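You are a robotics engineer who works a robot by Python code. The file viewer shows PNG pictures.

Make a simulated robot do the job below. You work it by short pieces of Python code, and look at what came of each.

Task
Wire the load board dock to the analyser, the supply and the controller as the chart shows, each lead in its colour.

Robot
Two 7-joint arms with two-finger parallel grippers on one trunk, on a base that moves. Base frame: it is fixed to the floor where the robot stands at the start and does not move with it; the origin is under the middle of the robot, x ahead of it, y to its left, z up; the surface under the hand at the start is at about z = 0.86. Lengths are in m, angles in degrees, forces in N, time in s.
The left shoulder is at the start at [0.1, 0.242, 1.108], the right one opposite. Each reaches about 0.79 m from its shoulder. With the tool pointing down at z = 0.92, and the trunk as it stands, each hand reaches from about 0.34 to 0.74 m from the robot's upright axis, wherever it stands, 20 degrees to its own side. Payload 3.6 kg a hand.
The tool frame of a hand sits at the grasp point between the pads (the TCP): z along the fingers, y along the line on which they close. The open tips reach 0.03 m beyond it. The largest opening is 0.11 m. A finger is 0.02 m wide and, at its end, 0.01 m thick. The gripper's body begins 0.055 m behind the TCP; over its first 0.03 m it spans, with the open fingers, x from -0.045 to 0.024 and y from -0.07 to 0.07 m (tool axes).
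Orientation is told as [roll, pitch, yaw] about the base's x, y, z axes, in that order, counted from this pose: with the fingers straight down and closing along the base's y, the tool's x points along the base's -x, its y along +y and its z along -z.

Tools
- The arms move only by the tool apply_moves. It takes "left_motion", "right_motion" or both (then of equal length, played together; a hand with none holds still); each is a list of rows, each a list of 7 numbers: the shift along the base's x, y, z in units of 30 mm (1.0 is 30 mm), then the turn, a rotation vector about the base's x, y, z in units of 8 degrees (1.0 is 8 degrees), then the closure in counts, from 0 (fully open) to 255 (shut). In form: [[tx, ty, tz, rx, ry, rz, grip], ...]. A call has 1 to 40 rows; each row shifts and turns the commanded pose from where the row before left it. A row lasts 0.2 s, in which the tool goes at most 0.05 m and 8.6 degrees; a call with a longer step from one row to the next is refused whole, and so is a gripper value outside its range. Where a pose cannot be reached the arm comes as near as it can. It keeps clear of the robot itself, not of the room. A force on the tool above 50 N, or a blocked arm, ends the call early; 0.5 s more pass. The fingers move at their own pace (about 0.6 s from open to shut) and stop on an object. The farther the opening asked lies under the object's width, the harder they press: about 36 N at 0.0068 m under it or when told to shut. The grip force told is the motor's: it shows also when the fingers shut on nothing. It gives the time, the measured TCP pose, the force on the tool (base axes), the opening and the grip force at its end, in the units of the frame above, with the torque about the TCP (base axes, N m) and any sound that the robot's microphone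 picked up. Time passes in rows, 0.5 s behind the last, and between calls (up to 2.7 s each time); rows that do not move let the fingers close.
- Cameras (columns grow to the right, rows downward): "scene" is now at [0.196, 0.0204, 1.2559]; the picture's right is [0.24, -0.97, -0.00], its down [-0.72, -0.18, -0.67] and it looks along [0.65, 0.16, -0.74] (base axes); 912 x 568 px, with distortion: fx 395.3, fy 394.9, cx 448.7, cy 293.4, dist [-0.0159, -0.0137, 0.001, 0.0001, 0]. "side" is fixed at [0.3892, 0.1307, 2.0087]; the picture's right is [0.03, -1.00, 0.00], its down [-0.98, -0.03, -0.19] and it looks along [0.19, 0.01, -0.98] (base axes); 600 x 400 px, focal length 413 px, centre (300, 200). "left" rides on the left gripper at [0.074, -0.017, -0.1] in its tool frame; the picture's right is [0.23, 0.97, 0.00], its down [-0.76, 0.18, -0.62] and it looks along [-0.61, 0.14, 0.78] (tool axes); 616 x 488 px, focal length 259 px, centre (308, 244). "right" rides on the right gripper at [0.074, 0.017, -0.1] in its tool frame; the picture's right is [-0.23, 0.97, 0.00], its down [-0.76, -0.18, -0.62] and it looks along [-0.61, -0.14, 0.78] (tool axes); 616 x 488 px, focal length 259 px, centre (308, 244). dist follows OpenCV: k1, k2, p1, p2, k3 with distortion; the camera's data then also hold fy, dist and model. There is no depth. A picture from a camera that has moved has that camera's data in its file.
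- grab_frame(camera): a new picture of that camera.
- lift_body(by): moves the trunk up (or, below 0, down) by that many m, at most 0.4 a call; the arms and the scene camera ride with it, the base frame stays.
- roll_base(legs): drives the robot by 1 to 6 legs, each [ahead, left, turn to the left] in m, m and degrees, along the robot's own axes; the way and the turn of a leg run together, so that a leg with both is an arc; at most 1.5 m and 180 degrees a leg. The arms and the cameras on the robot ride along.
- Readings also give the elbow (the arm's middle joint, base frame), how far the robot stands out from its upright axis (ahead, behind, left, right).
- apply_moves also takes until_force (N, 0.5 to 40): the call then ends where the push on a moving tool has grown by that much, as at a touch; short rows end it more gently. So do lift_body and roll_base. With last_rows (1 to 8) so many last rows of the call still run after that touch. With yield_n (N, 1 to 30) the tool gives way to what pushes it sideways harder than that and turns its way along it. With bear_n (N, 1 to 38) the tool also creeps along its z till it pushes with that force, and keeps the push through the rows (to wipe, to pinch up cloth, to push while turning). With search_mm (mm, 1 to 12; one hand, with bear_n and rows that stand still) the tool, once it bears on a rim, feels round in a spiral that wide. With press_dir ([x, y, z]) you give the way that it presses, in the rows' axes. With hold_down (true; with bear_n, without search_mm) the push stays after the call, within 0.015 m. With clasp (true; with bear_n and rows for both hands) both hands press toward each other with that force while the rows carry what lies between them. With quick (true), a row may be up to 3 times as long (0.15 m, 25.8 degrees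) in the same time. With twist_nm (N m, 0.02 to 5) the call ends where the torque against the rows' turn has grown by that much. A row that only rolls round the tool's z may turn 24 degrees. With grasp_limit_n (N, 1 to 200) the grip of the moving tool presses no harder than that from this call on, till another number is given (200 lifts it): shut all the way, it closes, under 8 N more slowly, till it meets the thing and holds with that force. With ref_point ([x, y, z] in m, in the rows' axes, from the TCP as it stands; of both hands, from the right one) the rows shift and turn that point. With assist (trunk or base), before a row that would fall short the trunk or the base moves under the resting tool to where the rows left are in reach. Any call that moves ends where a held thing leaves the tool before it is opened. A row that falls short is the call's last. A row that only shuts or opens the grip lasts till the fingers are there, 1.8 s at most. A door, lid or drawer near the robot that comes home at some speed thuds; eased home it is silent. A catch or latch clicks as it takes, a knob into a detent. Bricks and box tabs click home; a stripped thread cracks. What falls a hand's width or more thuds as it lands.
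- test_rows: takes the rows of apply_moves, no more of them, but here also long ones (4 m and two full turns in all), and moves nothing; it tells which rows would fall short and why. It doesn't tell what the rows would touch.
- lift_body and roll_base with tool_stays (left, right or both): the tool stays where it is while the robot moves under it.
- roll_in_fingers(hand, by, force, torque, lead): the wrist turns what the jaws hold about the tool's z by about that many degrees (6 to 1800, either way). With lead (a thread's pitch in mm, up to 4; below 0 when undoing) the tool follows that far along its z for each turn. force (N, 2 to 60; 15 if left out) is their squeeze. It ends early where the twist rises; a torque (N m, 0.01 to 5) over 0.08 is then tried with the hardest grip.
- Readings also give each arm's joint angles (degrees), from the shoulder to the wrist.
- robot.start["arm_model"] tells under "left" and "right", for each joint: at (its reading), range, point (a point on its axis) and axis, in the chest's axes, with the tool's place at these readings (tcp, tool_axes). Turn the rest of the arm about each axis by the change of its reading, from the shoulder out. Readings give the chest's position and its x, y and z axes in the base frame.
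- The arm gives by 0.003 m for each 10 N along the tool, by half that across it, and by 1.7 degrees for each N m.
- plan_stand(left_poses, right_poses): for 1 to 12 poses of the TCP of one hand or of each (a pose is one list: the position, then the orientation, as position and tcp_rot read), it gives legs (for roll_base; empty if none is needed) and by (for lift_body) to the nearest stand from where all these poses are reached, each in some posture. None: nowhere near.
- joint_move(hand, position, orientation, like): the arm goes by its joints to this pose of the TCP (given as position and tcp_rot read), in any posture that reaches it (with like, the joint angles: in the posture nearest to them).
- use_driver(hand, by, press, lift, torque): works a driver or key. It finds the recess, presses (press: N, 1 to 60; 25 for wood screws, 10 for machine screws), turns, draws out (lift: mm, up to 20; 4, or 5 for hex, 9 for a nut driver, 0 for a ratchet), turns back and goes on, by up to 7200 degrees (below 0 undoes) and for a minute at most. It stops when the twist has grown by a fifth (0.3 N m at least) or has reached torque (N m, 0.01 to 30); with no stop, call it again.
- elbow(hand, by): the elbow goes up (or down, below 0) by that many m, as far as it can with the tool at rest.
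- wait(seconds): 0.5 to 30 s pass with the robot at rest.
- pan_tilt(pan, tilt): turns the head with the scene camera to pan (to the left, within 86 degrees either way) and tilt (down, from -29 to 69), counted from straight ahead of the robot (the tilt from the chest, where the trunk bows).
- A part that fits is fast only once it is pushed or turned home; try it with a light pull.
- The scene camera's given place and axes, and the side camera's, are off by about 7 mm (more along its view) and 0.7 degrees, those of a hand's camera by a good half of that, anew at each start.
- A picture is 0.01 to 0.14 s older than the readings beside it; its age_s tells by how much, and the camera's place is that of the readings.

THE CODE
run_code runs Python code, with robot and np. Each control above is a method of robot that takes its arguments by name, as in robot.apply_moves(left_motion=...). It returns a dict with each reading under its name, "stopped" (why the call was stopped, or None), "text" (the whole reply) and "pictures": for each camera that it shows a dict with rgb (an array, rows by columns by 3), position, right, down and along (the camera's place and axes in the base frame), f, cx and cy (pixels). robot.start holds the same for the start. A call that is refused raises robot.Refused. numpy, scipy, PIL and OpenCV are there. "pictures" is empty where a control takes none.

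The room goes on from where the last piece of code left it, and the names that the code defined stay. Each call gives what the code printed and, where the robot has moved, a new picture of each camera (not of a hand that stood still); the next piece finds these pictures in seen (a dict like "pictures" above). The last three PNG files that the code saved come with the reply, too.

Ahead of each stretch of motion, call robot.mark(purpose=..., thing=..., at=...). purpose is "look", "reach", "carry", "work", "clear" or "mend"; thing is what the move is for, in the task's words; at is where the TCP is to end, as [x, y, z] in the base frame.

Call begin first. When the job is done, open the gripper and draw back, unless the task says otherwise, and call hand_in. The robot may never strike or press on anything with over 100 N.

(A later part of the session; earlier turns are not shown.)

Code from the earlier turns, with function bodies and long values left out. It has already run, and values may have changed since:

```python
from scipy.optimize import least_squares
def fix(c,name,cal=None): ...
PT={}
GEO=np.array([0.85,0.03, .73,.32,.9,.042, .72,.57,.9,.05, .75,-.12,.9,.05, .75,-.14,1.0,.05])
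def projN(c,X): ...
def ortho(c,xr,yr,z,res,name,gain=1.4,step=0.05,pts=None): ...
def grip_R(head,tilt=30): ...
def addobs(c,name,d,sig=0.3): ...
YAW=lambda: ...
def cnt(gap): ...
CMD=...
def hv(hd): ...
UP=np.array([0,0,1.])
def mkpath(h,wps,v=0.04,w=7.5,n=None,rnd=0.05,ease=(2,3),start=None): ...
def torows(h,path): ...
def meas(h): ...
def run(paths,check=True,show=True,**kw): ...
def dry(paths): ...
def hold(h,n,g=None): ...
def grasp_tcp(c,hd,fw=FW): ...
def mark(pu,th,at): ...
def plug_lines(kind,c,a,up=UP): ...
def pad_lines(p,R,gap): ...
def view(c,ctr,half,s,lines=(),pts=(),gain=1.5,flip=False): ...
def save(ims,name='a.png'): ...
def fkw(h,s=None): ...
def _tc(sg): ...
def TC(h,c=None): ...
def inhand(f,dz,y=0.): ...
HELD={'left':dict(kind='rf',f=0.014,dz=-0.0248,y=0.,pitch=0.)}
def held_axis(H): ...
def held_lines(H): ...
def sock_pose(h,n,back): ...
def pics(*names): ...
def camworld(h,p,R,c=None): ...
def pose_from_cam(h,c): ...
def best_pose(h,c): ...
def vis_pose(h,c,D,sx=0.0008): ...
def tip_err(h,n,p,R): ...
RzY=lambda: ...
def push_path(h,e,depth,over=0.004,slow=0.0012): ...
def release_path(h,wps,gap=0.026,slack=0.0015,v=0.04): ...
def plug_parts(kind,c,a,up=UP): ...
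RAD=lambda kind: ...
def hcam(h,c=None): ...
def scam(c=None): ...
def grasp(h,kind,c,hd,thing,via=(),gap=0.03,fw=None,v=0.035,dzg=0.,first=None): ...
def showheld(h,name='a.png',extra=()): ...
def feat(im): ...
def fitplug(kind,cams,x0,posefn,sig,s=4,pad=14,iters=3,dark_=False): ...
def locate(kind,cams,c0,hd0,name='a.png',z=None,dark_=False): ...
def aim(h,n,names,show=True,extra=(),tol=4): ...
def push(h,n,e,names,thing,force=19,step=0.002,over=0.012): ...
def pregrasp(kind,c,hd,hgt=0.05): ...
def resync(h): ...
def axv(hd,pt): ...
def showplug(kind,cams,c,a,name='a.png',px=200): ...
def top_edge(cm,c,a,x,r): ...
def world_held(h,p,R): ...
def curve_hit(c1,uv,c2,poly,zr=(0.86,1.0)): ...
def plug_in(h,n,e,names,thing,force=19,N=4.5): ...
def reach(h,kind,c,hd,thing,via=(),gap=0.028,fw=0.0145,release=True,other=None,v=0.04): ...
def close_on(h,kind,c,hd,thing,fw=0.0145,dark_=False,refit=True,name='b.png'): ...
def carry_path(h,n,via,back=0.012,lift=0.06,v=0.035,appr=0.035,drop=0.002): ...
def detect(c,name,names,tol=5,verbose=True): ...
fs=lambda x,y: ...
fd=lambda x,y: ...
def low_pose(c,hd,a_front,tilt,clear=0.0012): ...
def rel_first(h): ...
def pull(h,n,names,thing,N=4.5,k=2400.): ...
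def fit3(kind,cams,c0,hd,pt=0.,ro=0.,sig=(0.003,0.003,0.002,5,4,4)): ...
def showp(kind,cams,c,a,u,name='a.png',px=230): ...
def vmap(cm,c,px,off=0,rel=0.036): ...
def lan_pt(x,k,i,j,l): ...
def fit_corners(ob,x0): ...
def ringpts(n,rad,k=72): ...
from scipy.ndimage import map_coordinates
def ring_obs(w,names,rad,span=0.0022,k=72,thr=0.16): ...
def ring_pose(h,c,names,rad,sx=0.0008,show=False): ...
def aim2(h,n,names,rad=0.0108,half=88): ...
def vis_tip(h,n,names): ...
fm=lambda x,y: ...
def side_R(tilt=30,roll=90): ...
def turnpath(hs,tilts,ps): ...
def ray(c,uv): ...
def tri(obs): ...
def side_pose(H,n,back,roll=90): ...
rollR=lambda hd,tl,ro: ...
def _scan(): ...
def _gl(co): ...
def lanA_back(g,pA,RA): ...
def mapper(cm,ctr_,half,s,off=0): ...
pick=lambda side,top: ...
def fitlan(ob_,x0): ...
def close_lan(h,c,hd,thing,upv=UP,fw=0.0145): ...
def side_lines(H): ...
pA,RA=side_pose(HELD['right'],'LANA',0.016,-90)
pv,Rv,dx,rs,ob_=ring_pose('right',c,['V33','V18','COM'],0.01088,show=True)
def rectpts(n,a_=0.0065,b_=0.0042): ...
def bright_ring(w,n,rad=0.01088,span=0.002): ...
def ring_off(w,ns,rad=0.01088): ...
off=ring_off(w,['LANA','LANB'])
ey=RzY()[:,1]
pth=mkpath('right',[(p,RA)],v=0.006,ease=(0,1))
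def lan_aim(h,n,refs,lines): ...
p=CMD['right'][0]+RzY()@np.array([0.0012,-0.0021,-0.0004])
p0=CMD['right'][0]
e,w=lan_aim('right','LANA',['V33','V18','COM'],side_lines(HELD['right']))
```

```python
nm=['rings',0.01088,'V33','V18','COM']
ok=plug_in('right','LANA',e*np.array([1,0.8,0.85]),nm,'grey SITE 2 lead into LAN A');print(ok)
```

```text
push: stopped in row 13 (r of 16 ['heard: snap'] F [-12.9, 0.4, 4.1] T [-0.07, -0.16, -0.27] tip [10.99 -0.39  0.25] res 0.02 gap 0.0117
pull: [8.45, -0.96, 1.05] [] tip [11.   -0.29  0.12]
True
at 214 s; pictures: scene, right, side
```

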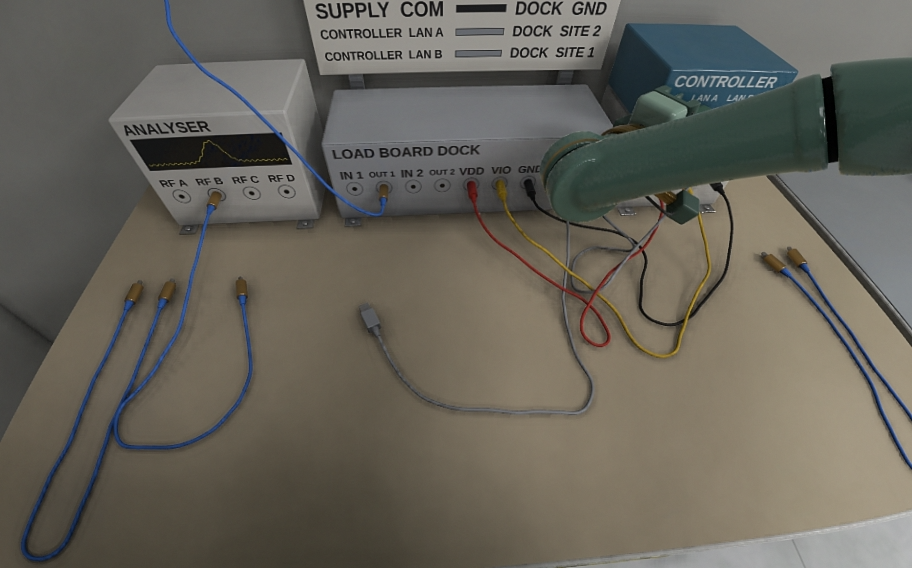

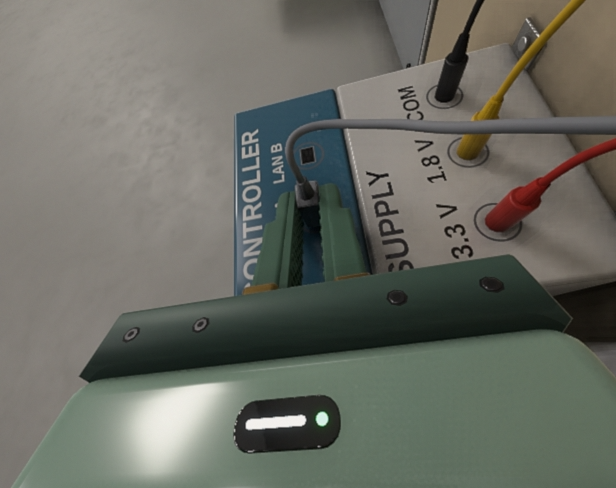

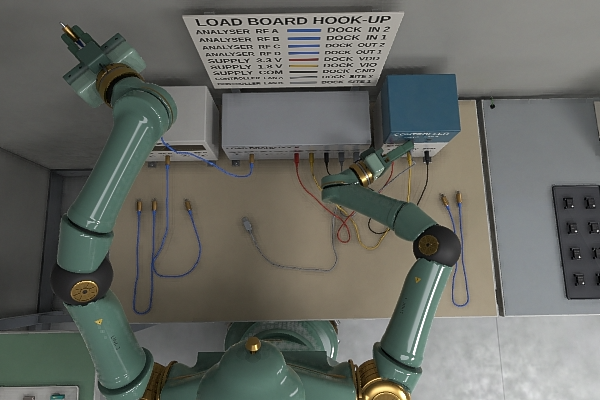

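```python
P=pics('scene','side');sc=scam(P['scene']);sd=fix(P['side'],'side')
c1,h1=locate('lan',[sc],(0.529,0.279),26,None)
save([view(sc,projN(sc,c1),24,11,gain=1.8),view(sc,projN(sc,c1),24,11,plug_lines('lan',c1,hv(h1)),gain=1.8),view(sd,projN(sd,c1),16,16,plug_lines('lan',c1,hv(h1)),gain=1.6)],'a.png')
ortho(sc,(0.36,0.76),(-0.35,0.35),GEO[0]+0.003,0.0007,'b.png',gain=1.4)
```

```text
plug [0.5273 0.2777 0.8662] hd 25.3
at 214 s; pictures: a.png, b.png
```

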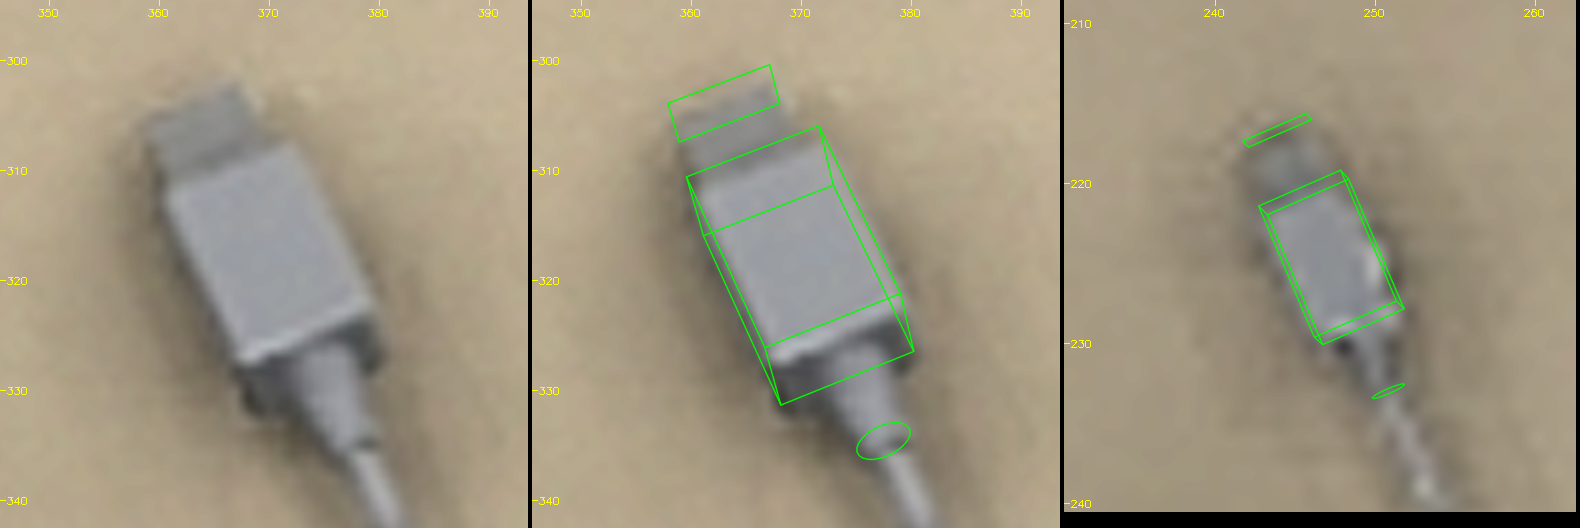

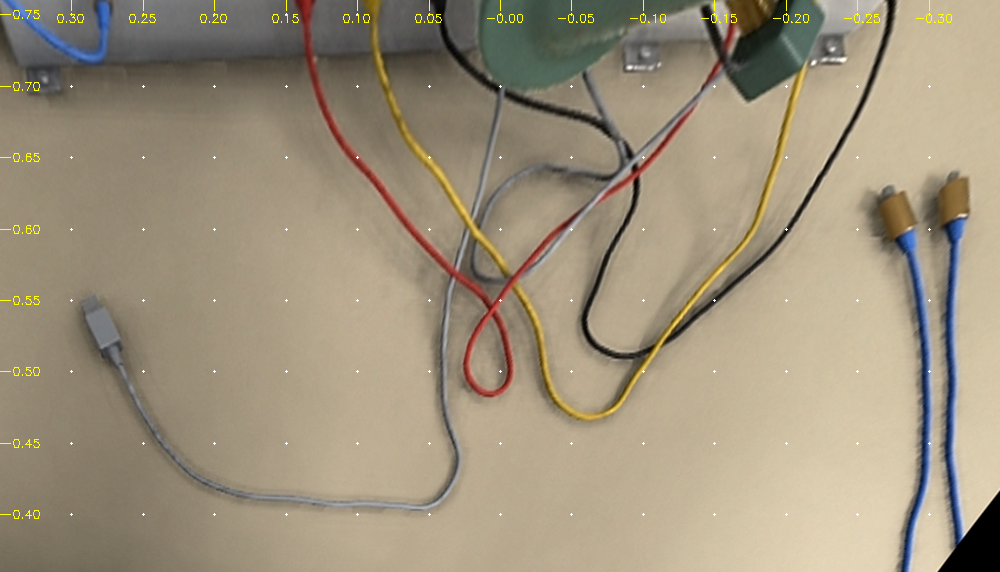

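```python
c1=c1-hv(h1)*0.002
r=reach('right','lan',c1,h1,'grey SITE 1 lead, controller end',via=[((0.64,-0.03,1.045),rollR(6,30,-62)),((0.58,0.13,1.02),rollR(16,28,-20))],gap=0.031)
if r:
    cm=hcam('right');save([view(cm,projN(cm,c1),45,6,plug_lines('lan',c1,hv(h1)),gain=1.8),view(cm,projN(cm,c1),45,6,gain=1.8)])
```

```text
reach None F [-0.3, -0.1, 0.2] q [ 98  10 -95 113  83 -98 113] []
at 219 s; pictures: scene, right, side, a.png
```

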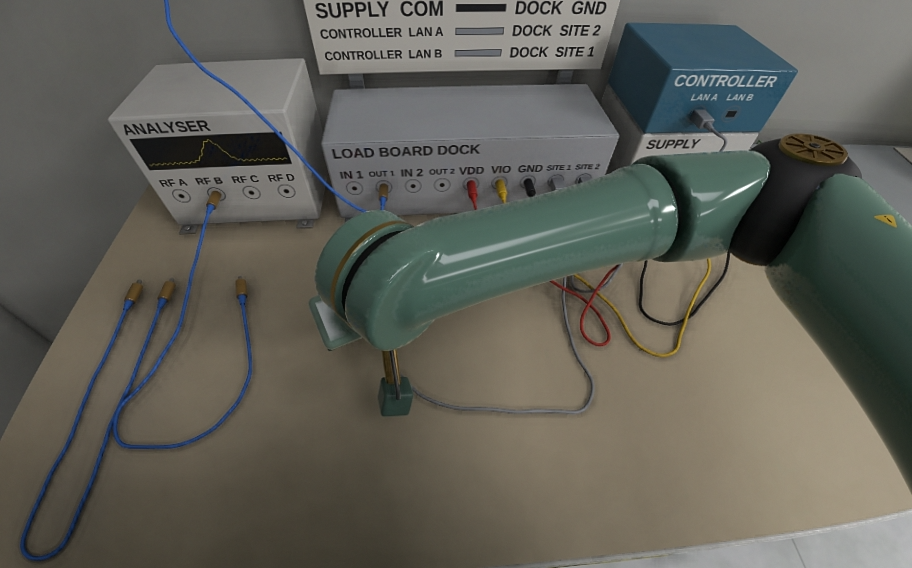

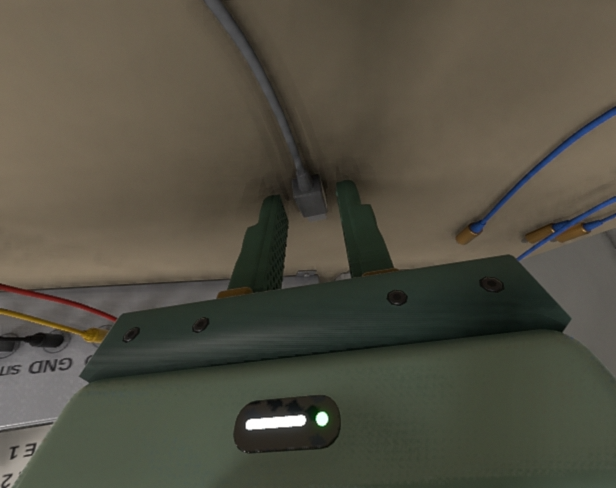

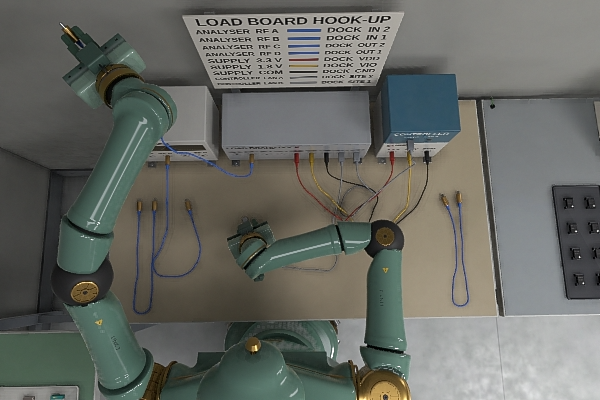

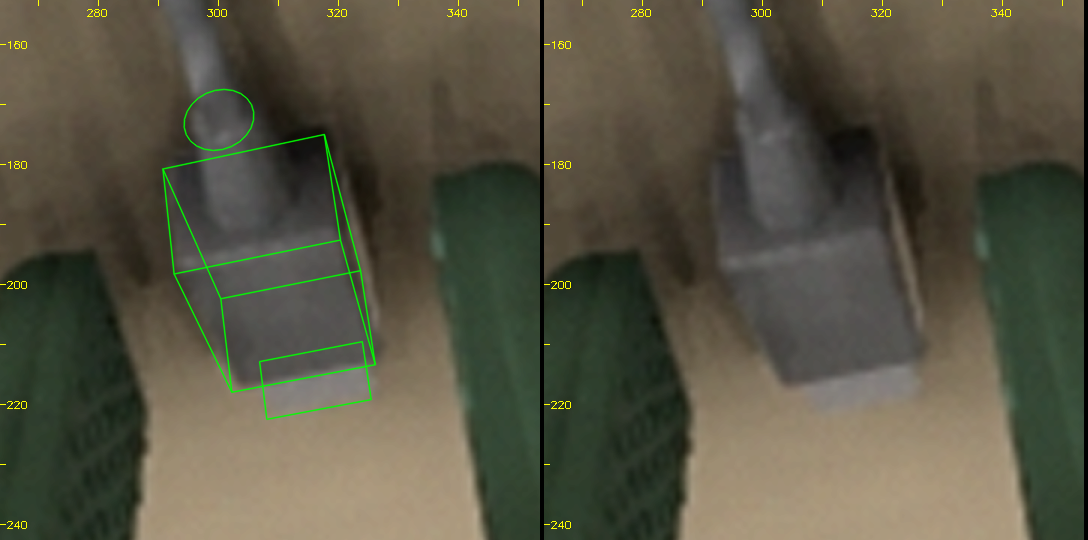

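```python
c1b=c1-hv(h1)*0.0011+np.cross(UP,hv(h1))*0.0005
r=close_lan('right',c1b,h1,'grey SITE 1 lead, controller end');showheld('right')
```

```text
held [ 14.3  -0.3 -26.9] gap 0.0151 F [-0.4, -0.6, 2.8] [0.2, -30.6, 24.8]
at 221 s; pictures: scene, right, side, a.png
```

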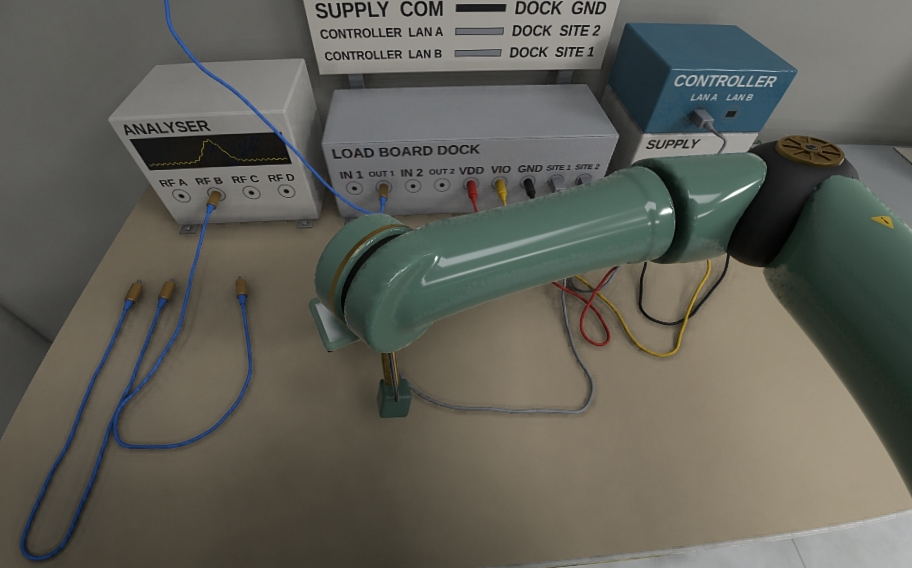

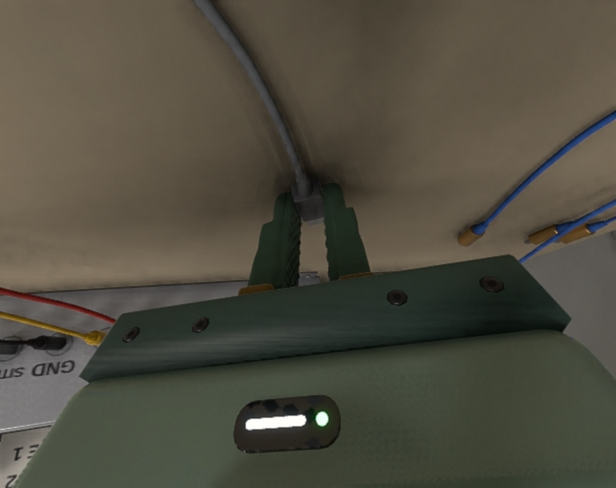

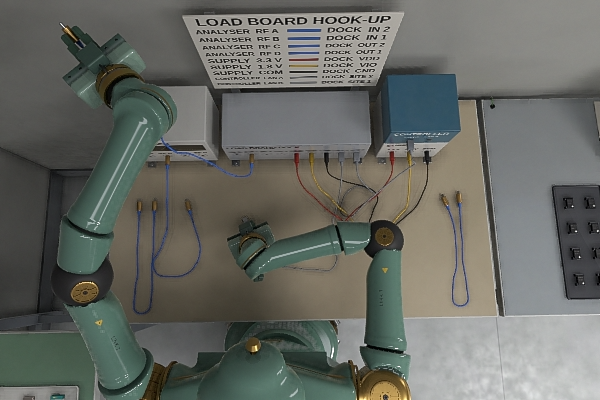

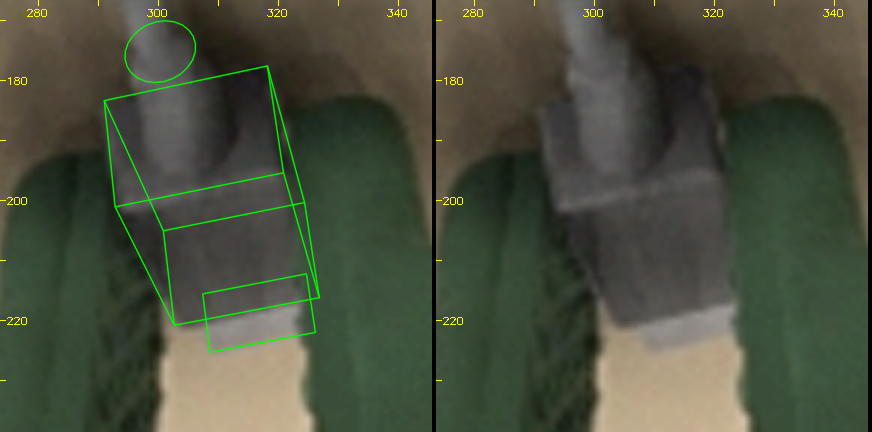

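```python
HELD['right']['dz']=-0.0267
Rn=grip_R(YAW())
pth,p=carry_path('right','LANB',[((0.50,0.13,1.09),grip_R(18,26)),((0.535,-0.07,1.11),grip_R(12,26)),((0.60,-0.188,1.07),Rn)],back=0.012,lift=0.08,v=0.038,appr=0.03,drop=0.003)
print(len(pth),p)
mark('carry','grey SITE 1 lead to LAN B',p)
r=run({'right':pth})
e,w=lan_aim('right','LANB',['V33','V18','COM'],held_lines(HELD['right']))
try: ring_off(w,['LANA','LANB'])
except Exception as ex: print(ex)
```

```text
21 [ 0.6838 -0.1906  1.0398]
t 225.4 stopped: None
  > right joints allow a turn about the tool's z of: [120.0, -230.0]
  right [0.684, -0.1918, 1.0396] [0.2, -30.3, 2.2] F [-0.6, 0.0, 0.1] T [0.01, 0.01, 0.0] gap 0.0147 gf 35.9 q [105  64 -75  90 106 -95  54]
  meas-cmd right [ 0.2 -1.2 -0.2] [ 0.18 -0.29  0.07]
ring n {'V33': 33, 'V18': 48, 'COM': 35} rms mm 0.05 rad 0.01081
e [-11.51  -1.93  -1.03]
operands could not be broadcast together with shapes (0,) (2,)
at 226 s; pictures: scene, right, side, a.png
```

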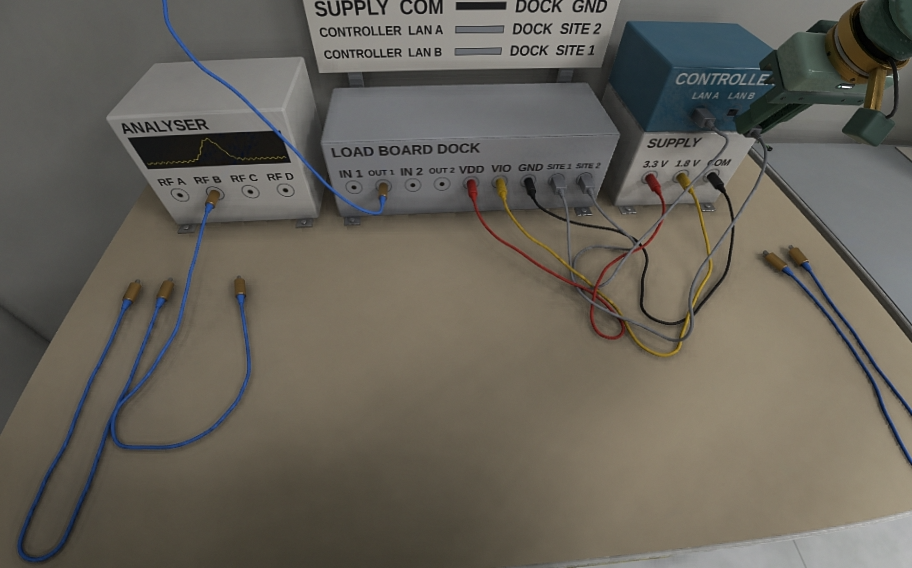

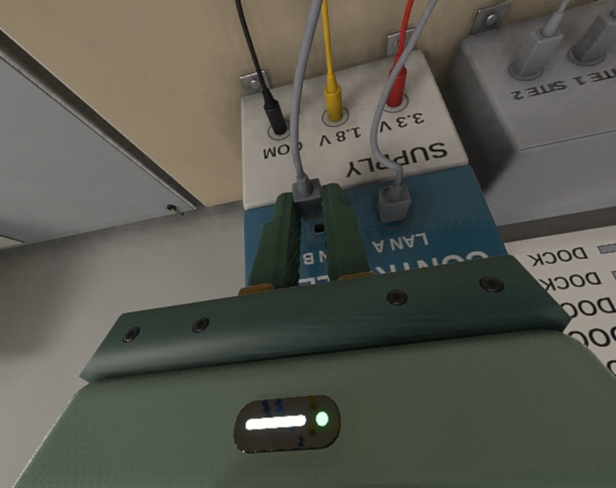

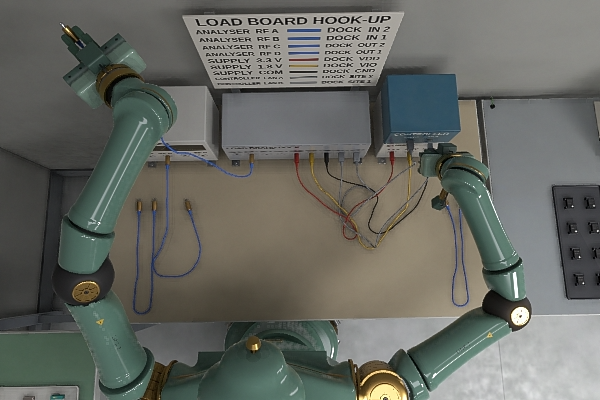

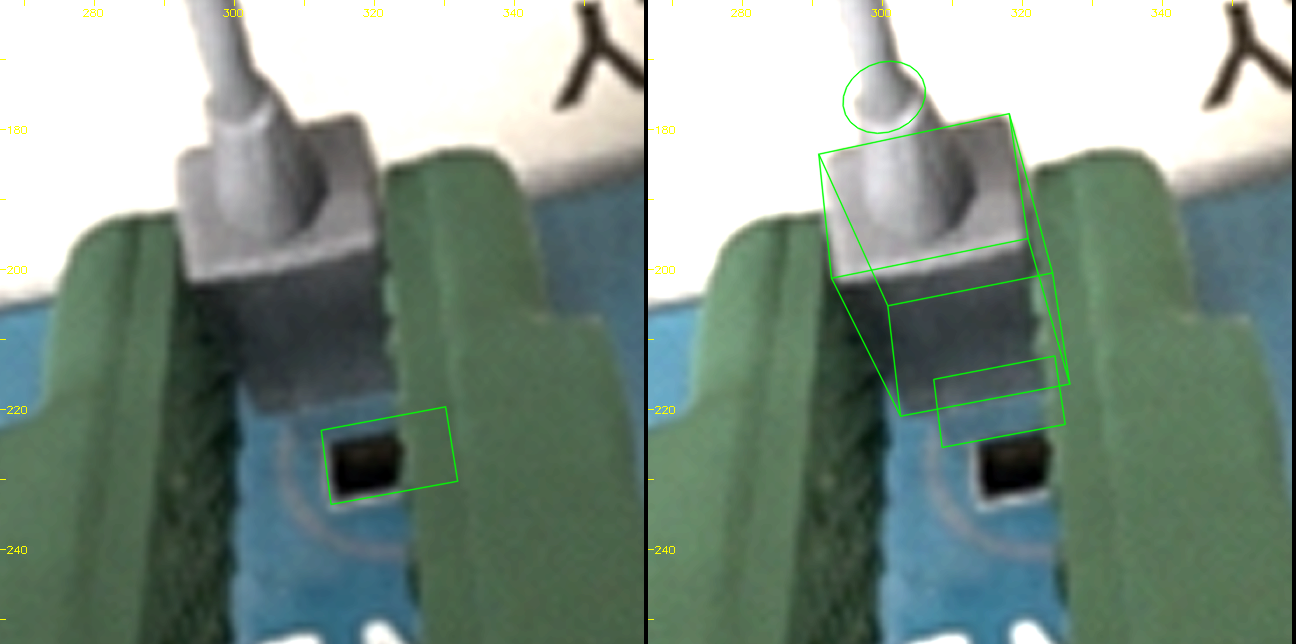

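```python
off=ring_off(w,['LANB']);e2=e-np.r_[0,off]+np.array([0,0.0002,0]);print(e2*1000)
p=CMD['right'][0]+RzY()@((np.array([-0.0035,0,0])-e2)*np.array([1,0.7,0.8]))
pth=mkpath('right',[(p,)],v=0.006,ease=(0,1));mark('carry','grey SITE 1 lead to LAN B',p)
r=run({'right':pth})
e,w=lan_aim('right','LANB',['V33','V18','COM'],held_lines(HELD['right']))
try: off=ring_off(w,['LANB'])
except Exception as ex: print(ex)
```

```text
LANB 7 [ 0.2  -0.41] 0.03
both [ 1.33 -3.82  3.57]
[-11.5065  -3.0533   2.7954]
t 226.5 stopped: None
  > right joints allow a turn about the tool's z of: [120.0, -230.0]
  right [0.6933, -0.1898, 1.0369] [0.3, -30.3, 2.3] F [-0.4, 0.2, 1.0] T [0.01, -0.02, 0.0] gap 0.0147 gf 35.8 q [104  62 -75  88 106 -94  54]
  meas-cmd right [ 1.6 -1.6 -0.7] [ 0.27 -0.29  0.22]
ring n {'V33': 39, 'V18': 49, 'COM': 52} rms mm 0.05 rad 0.01084
e [-3.22  0.77 -2.97]
LANB 12 [ 0.25 -0.28] 0.04
both [-0.03  0.95 -1.22]
at 226 s; pictures: scene, right, side, a.png
```

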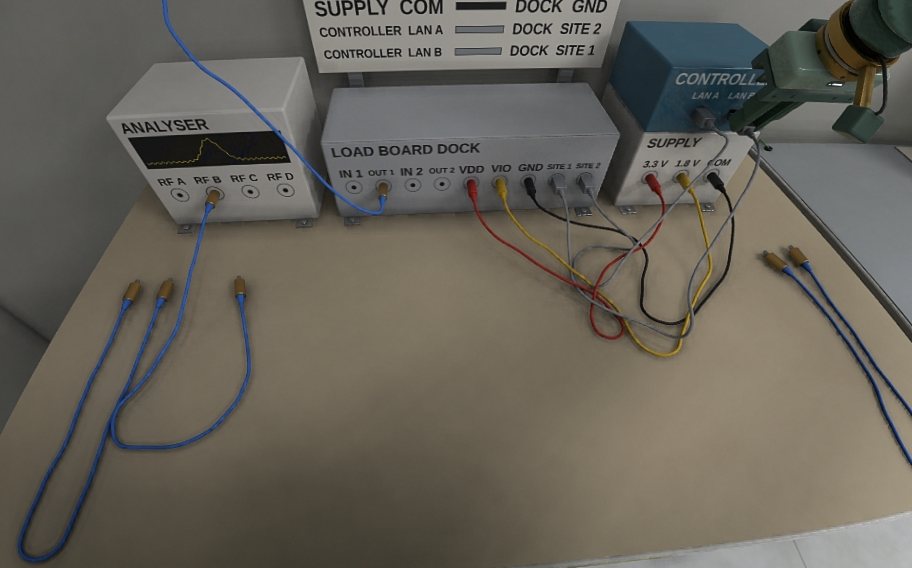

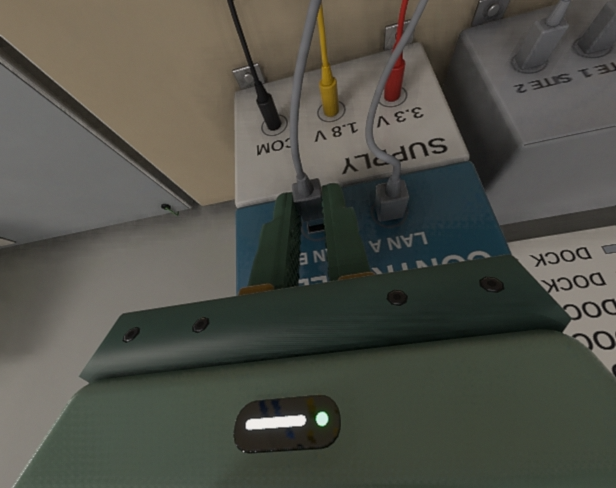

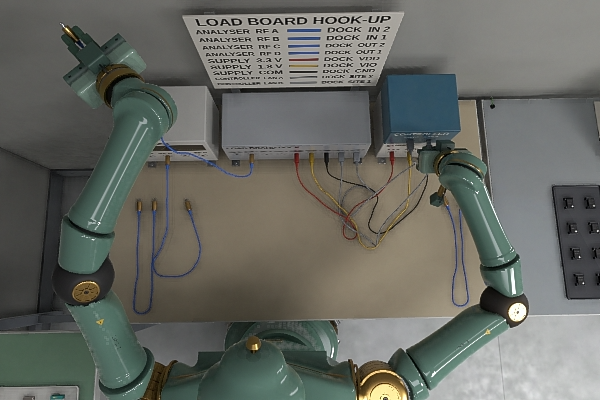

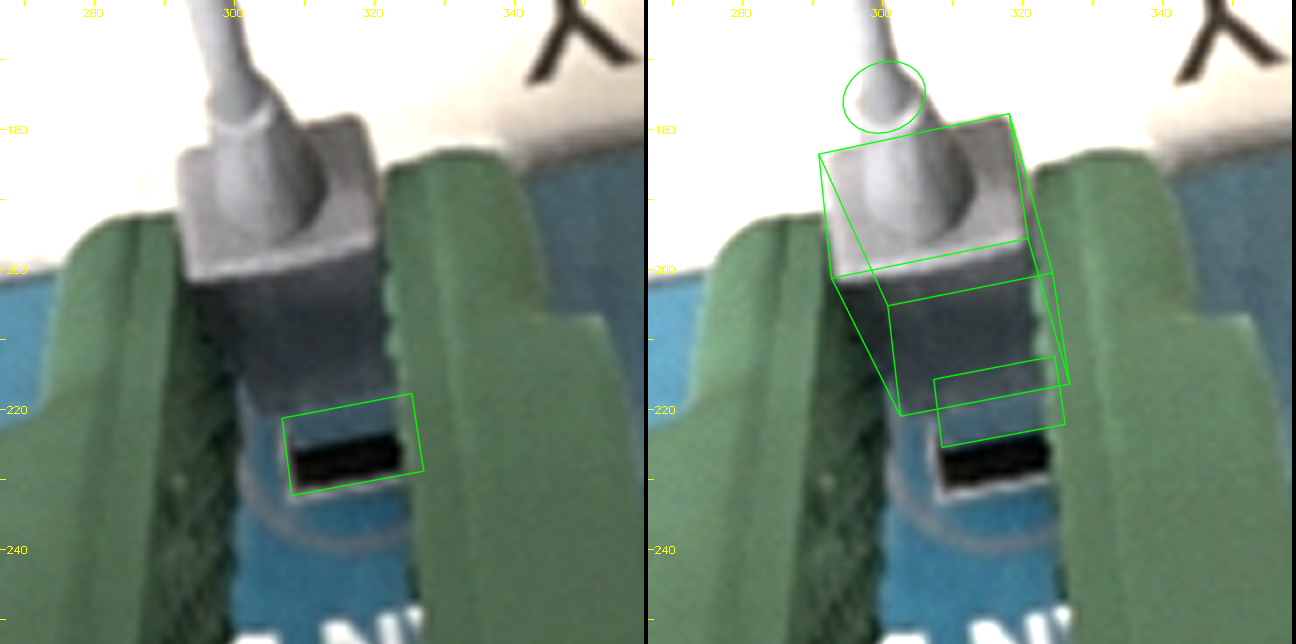

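```python
PT['LANB']=PT['LANB']+ey*0.0002-UP*0.0003
p0=CMD['right'][0];p=p0+RzY()@np.array([0.0006,-0.0006,0.0025]);Rc=CMD['right'][1]
mark('carry','grey SITE 1 lead to LAN B',p)
r=run({'right':[((p+p0)/2,Rc,255),(p,Rc,255)]})
e,w=lan_aim('right','LANB',['V33','V18','COM'],held_lines(HELD['right']))
```

```text
t 227.1 stopped: None
  > right joints allow a turn about the tool's z of: [120.0, -230.0]
  right [0.6929, -0.1893, 1.0398] [0.3, -30.3, 2.3] F [0.5, 0.0, 0.2] T [0.01, -0.03, -0.01] gap 0.0147 gf 36.0 q [105  62 -75  88 106 -95  54]
  meas-cmd right [ 0.6 -0.5 -0.3] [ 0.27 -0.29  0.22]
ring n {'V33': 46, 'V18': 49, 'COM': 51} rms mm 0.06 rad 0.01083
e [-3.13  0.21 -0.82]
at 227 s; pictures: scene, side, a.png
```

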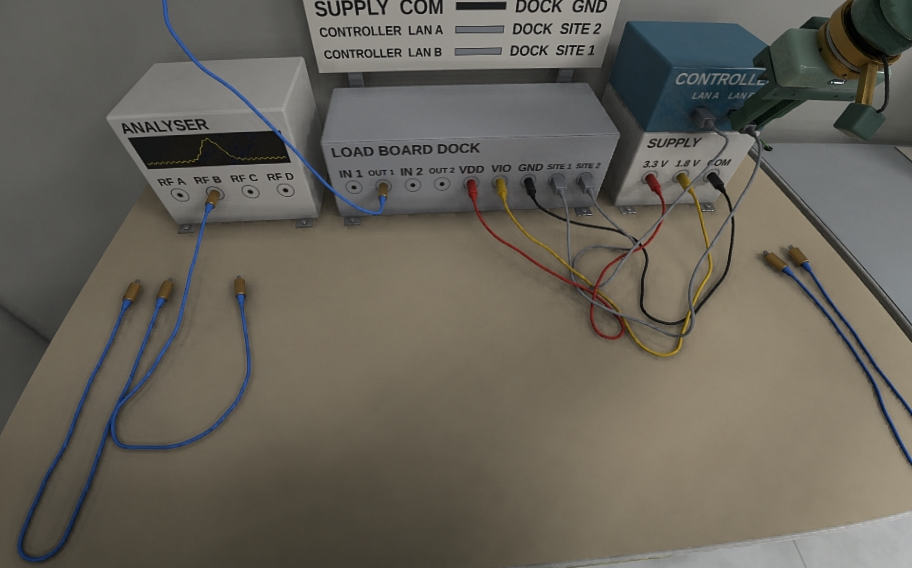

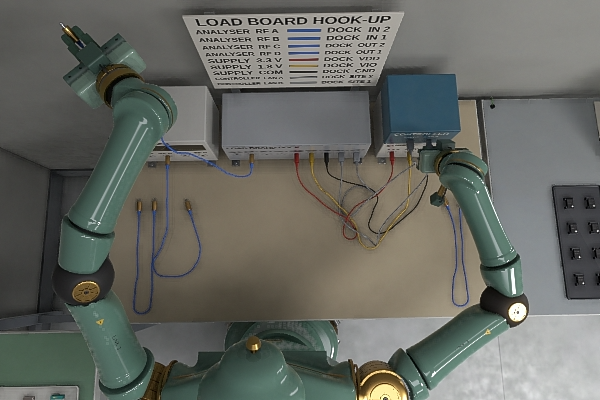

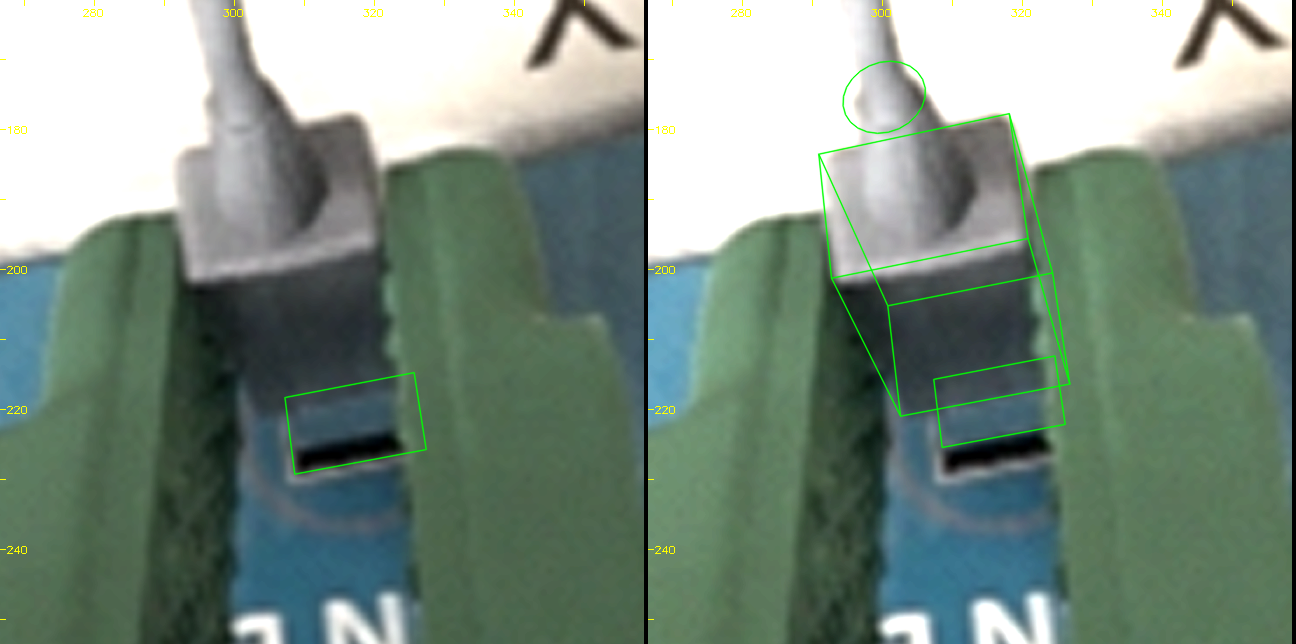

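```python
ok=plug_in('right','LANB',e+np.array([0,0.0002,0]),nm,'grey SITE 1 lead into LAN B',N=3.5);print(ok)
P=pics('scene','side');sc=scam(P['scene']);sd=fix(P['side'],'side')
ortho(sc,(0.28,0.76),(-0.42,0.66),GEO[0]+0.003,0.001,'b.png',gain=1.4)
```

```text
push: stopped in row 14 (r of 16 ['heard: snap'] F [-7.1, 0.0, -0.7] T [-0.03, 0.11, -0.02] tip [11.13  0.09  0.32] res 0.06 gap 0.0147
pull: [2.56, -0.61, -0.63] [] tip [11.15  0.14  0.42]
True
at 231 s; pictures: scene, right, side, b.png
```

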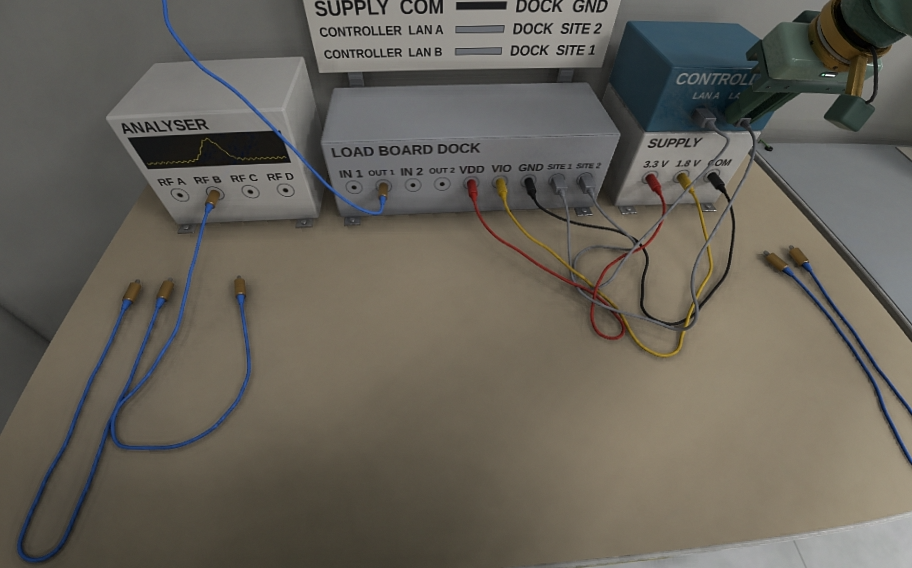

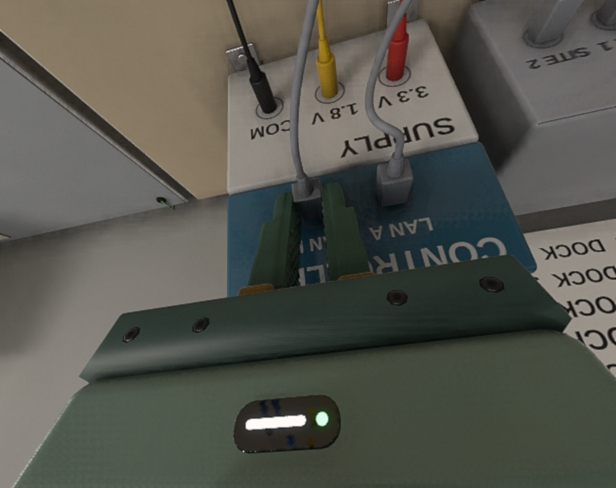

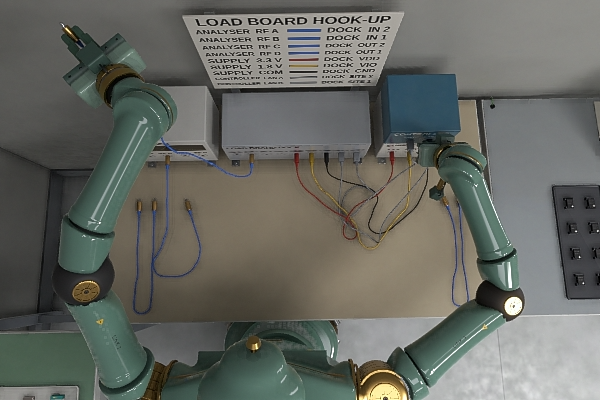

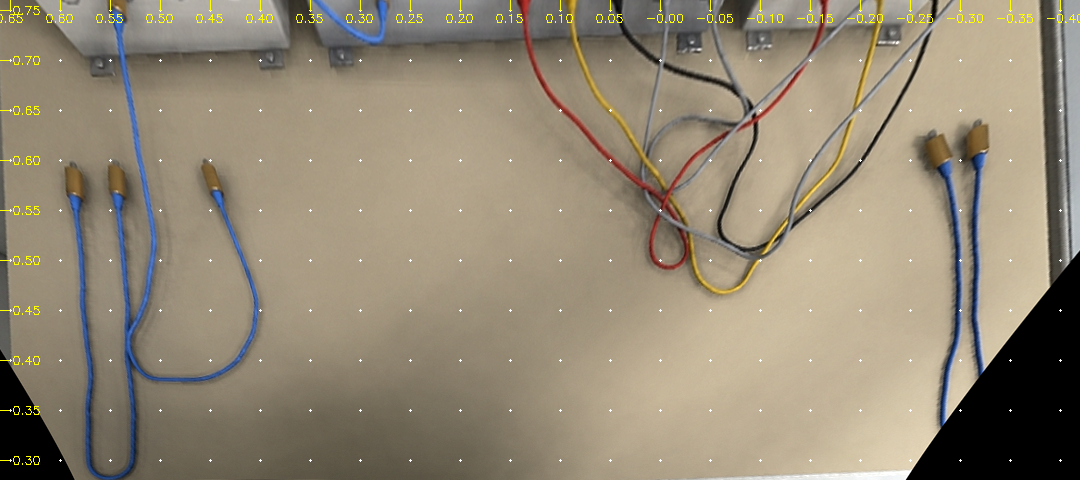

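```python
c4a,h4a=locate('rf',[sc],(0.606,-0.274),25,None);c4b,h4b=locate('rf',[sc],(0.616,-0.313),0,None)
L_=plug_lines('rf',c4a,hv(h4a))+plug_lines('rf',c4b,hv(h4b))
save([view(sc,projN(sc,(c4a+c4b)/2),34,8,L_,gain=1.8),view(sc,projN(sc,(c4a+c4b)/2),34,8,gain=1.8),view(sd,projN(sd,(c4a+c4b)/2),22,12,L_,gain=1.6)],'a.png')
```

```text
plug [ 0.6046 -0.2734  0.867 ] hd 23.5
plug [ 0.6131 -0.3123  0.867 ] hd 4.6
at 231 s; pictures: a.png
```

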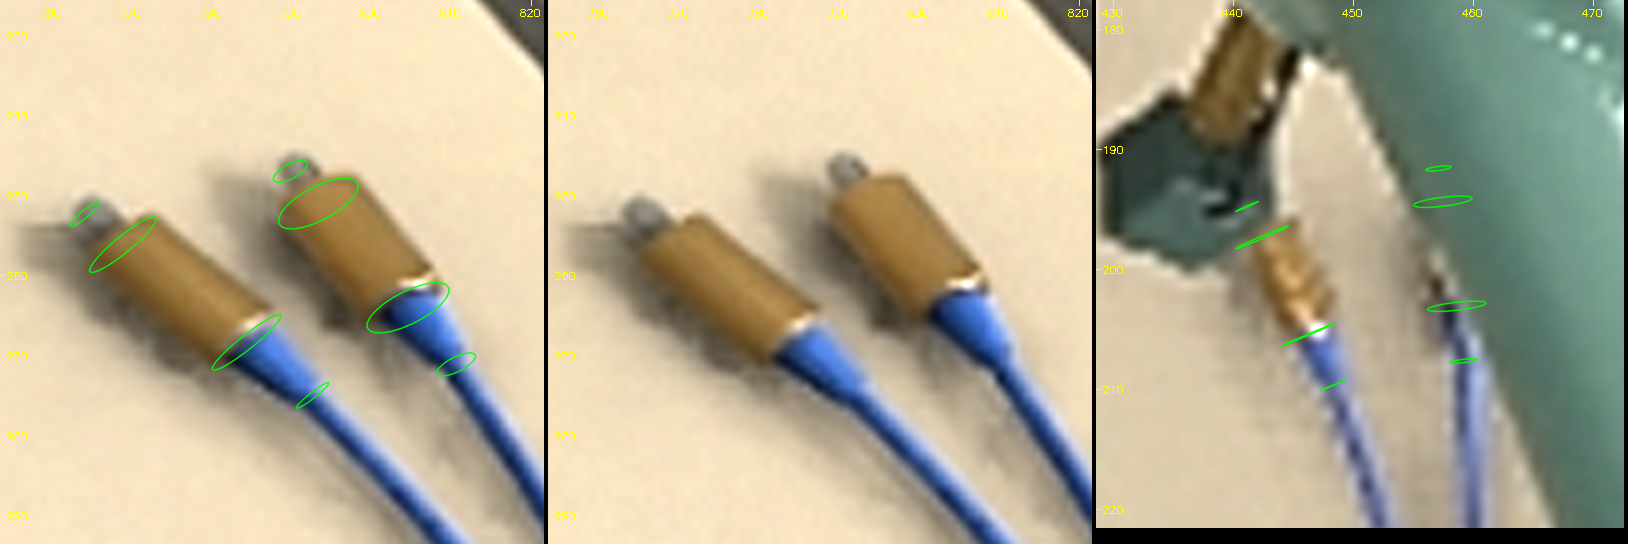

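```python
c4a=c4a+hv(h4a)*0.001
r=reach('right','rf',c4a,h4a,'blue lead for OUT 2',via=[((0.635,-0.275,1.04),grip_R(14))],gap=0.027)
if r:
    cm=hcam('right');c2,h2=locate('rf',[cm],c4a,h4a,'a.png');print((c2-c4a)*1000)
```

```text
reach None F [-0.1, 0.7, -0.5] q [ 81  87 -76  97 111 -61   2] []
plug [ 0.6037 -0.2754  0.867 ] hd 21.4
[-1.8921 -2.485   0.    ]
at 235 s; pictures: scene, right, side, a.png
```

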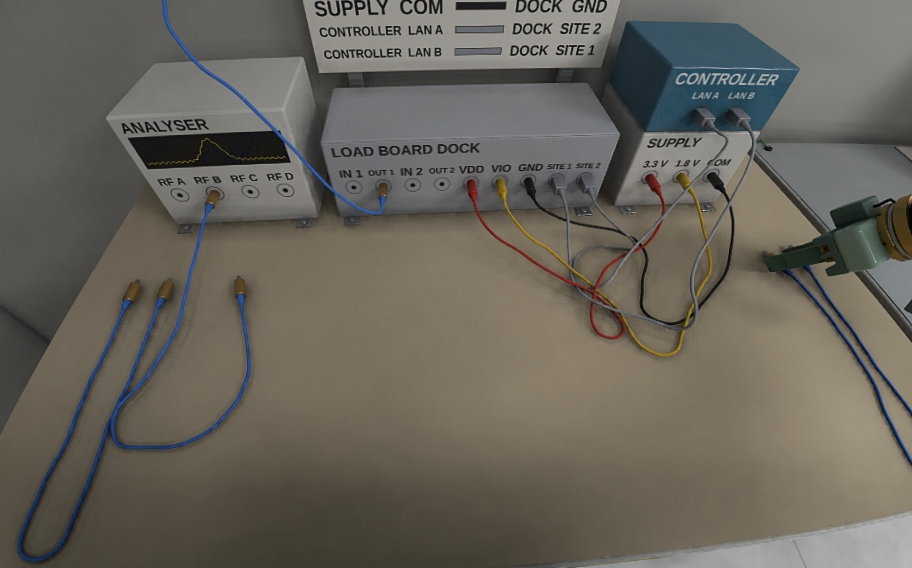

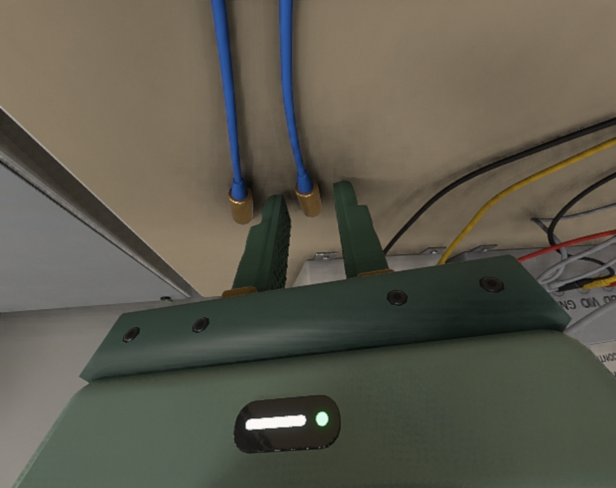

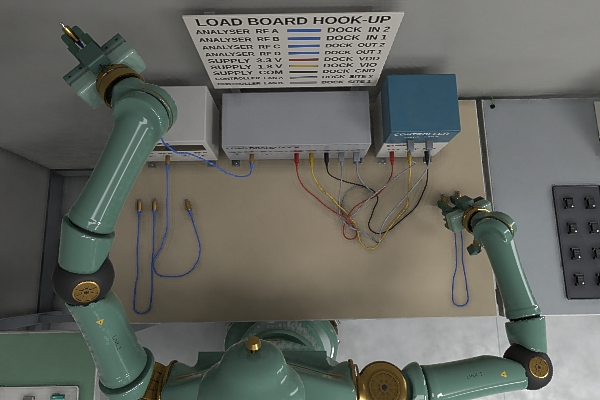

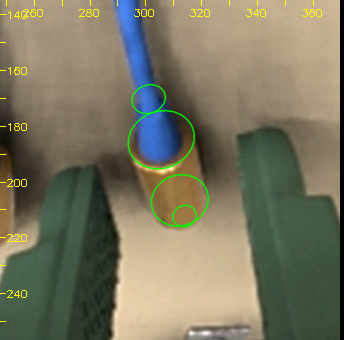

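```python
ok=close_on('right','rf',c4a,h4a-1,'blue lead for OUT 2');print(ok,HELD['right'])
```

```text
plug [ 0.6037 -0.2755  0.867 ] hd 21.3
refit d [-2.7 -1.6  0. ]
held [ 13.7  -0.4 -25.7] gap 0.0117 F [0.2, -1.9, 2.4]
True {'kind': 'rf', 'f': np.float64(0.013650917068832945), 'dz': np.float64(-0.025670471545615192), 'y': 0.0, 'pitch': 0.0}
at 236 s; pictures: scene, right, side, b.png
```

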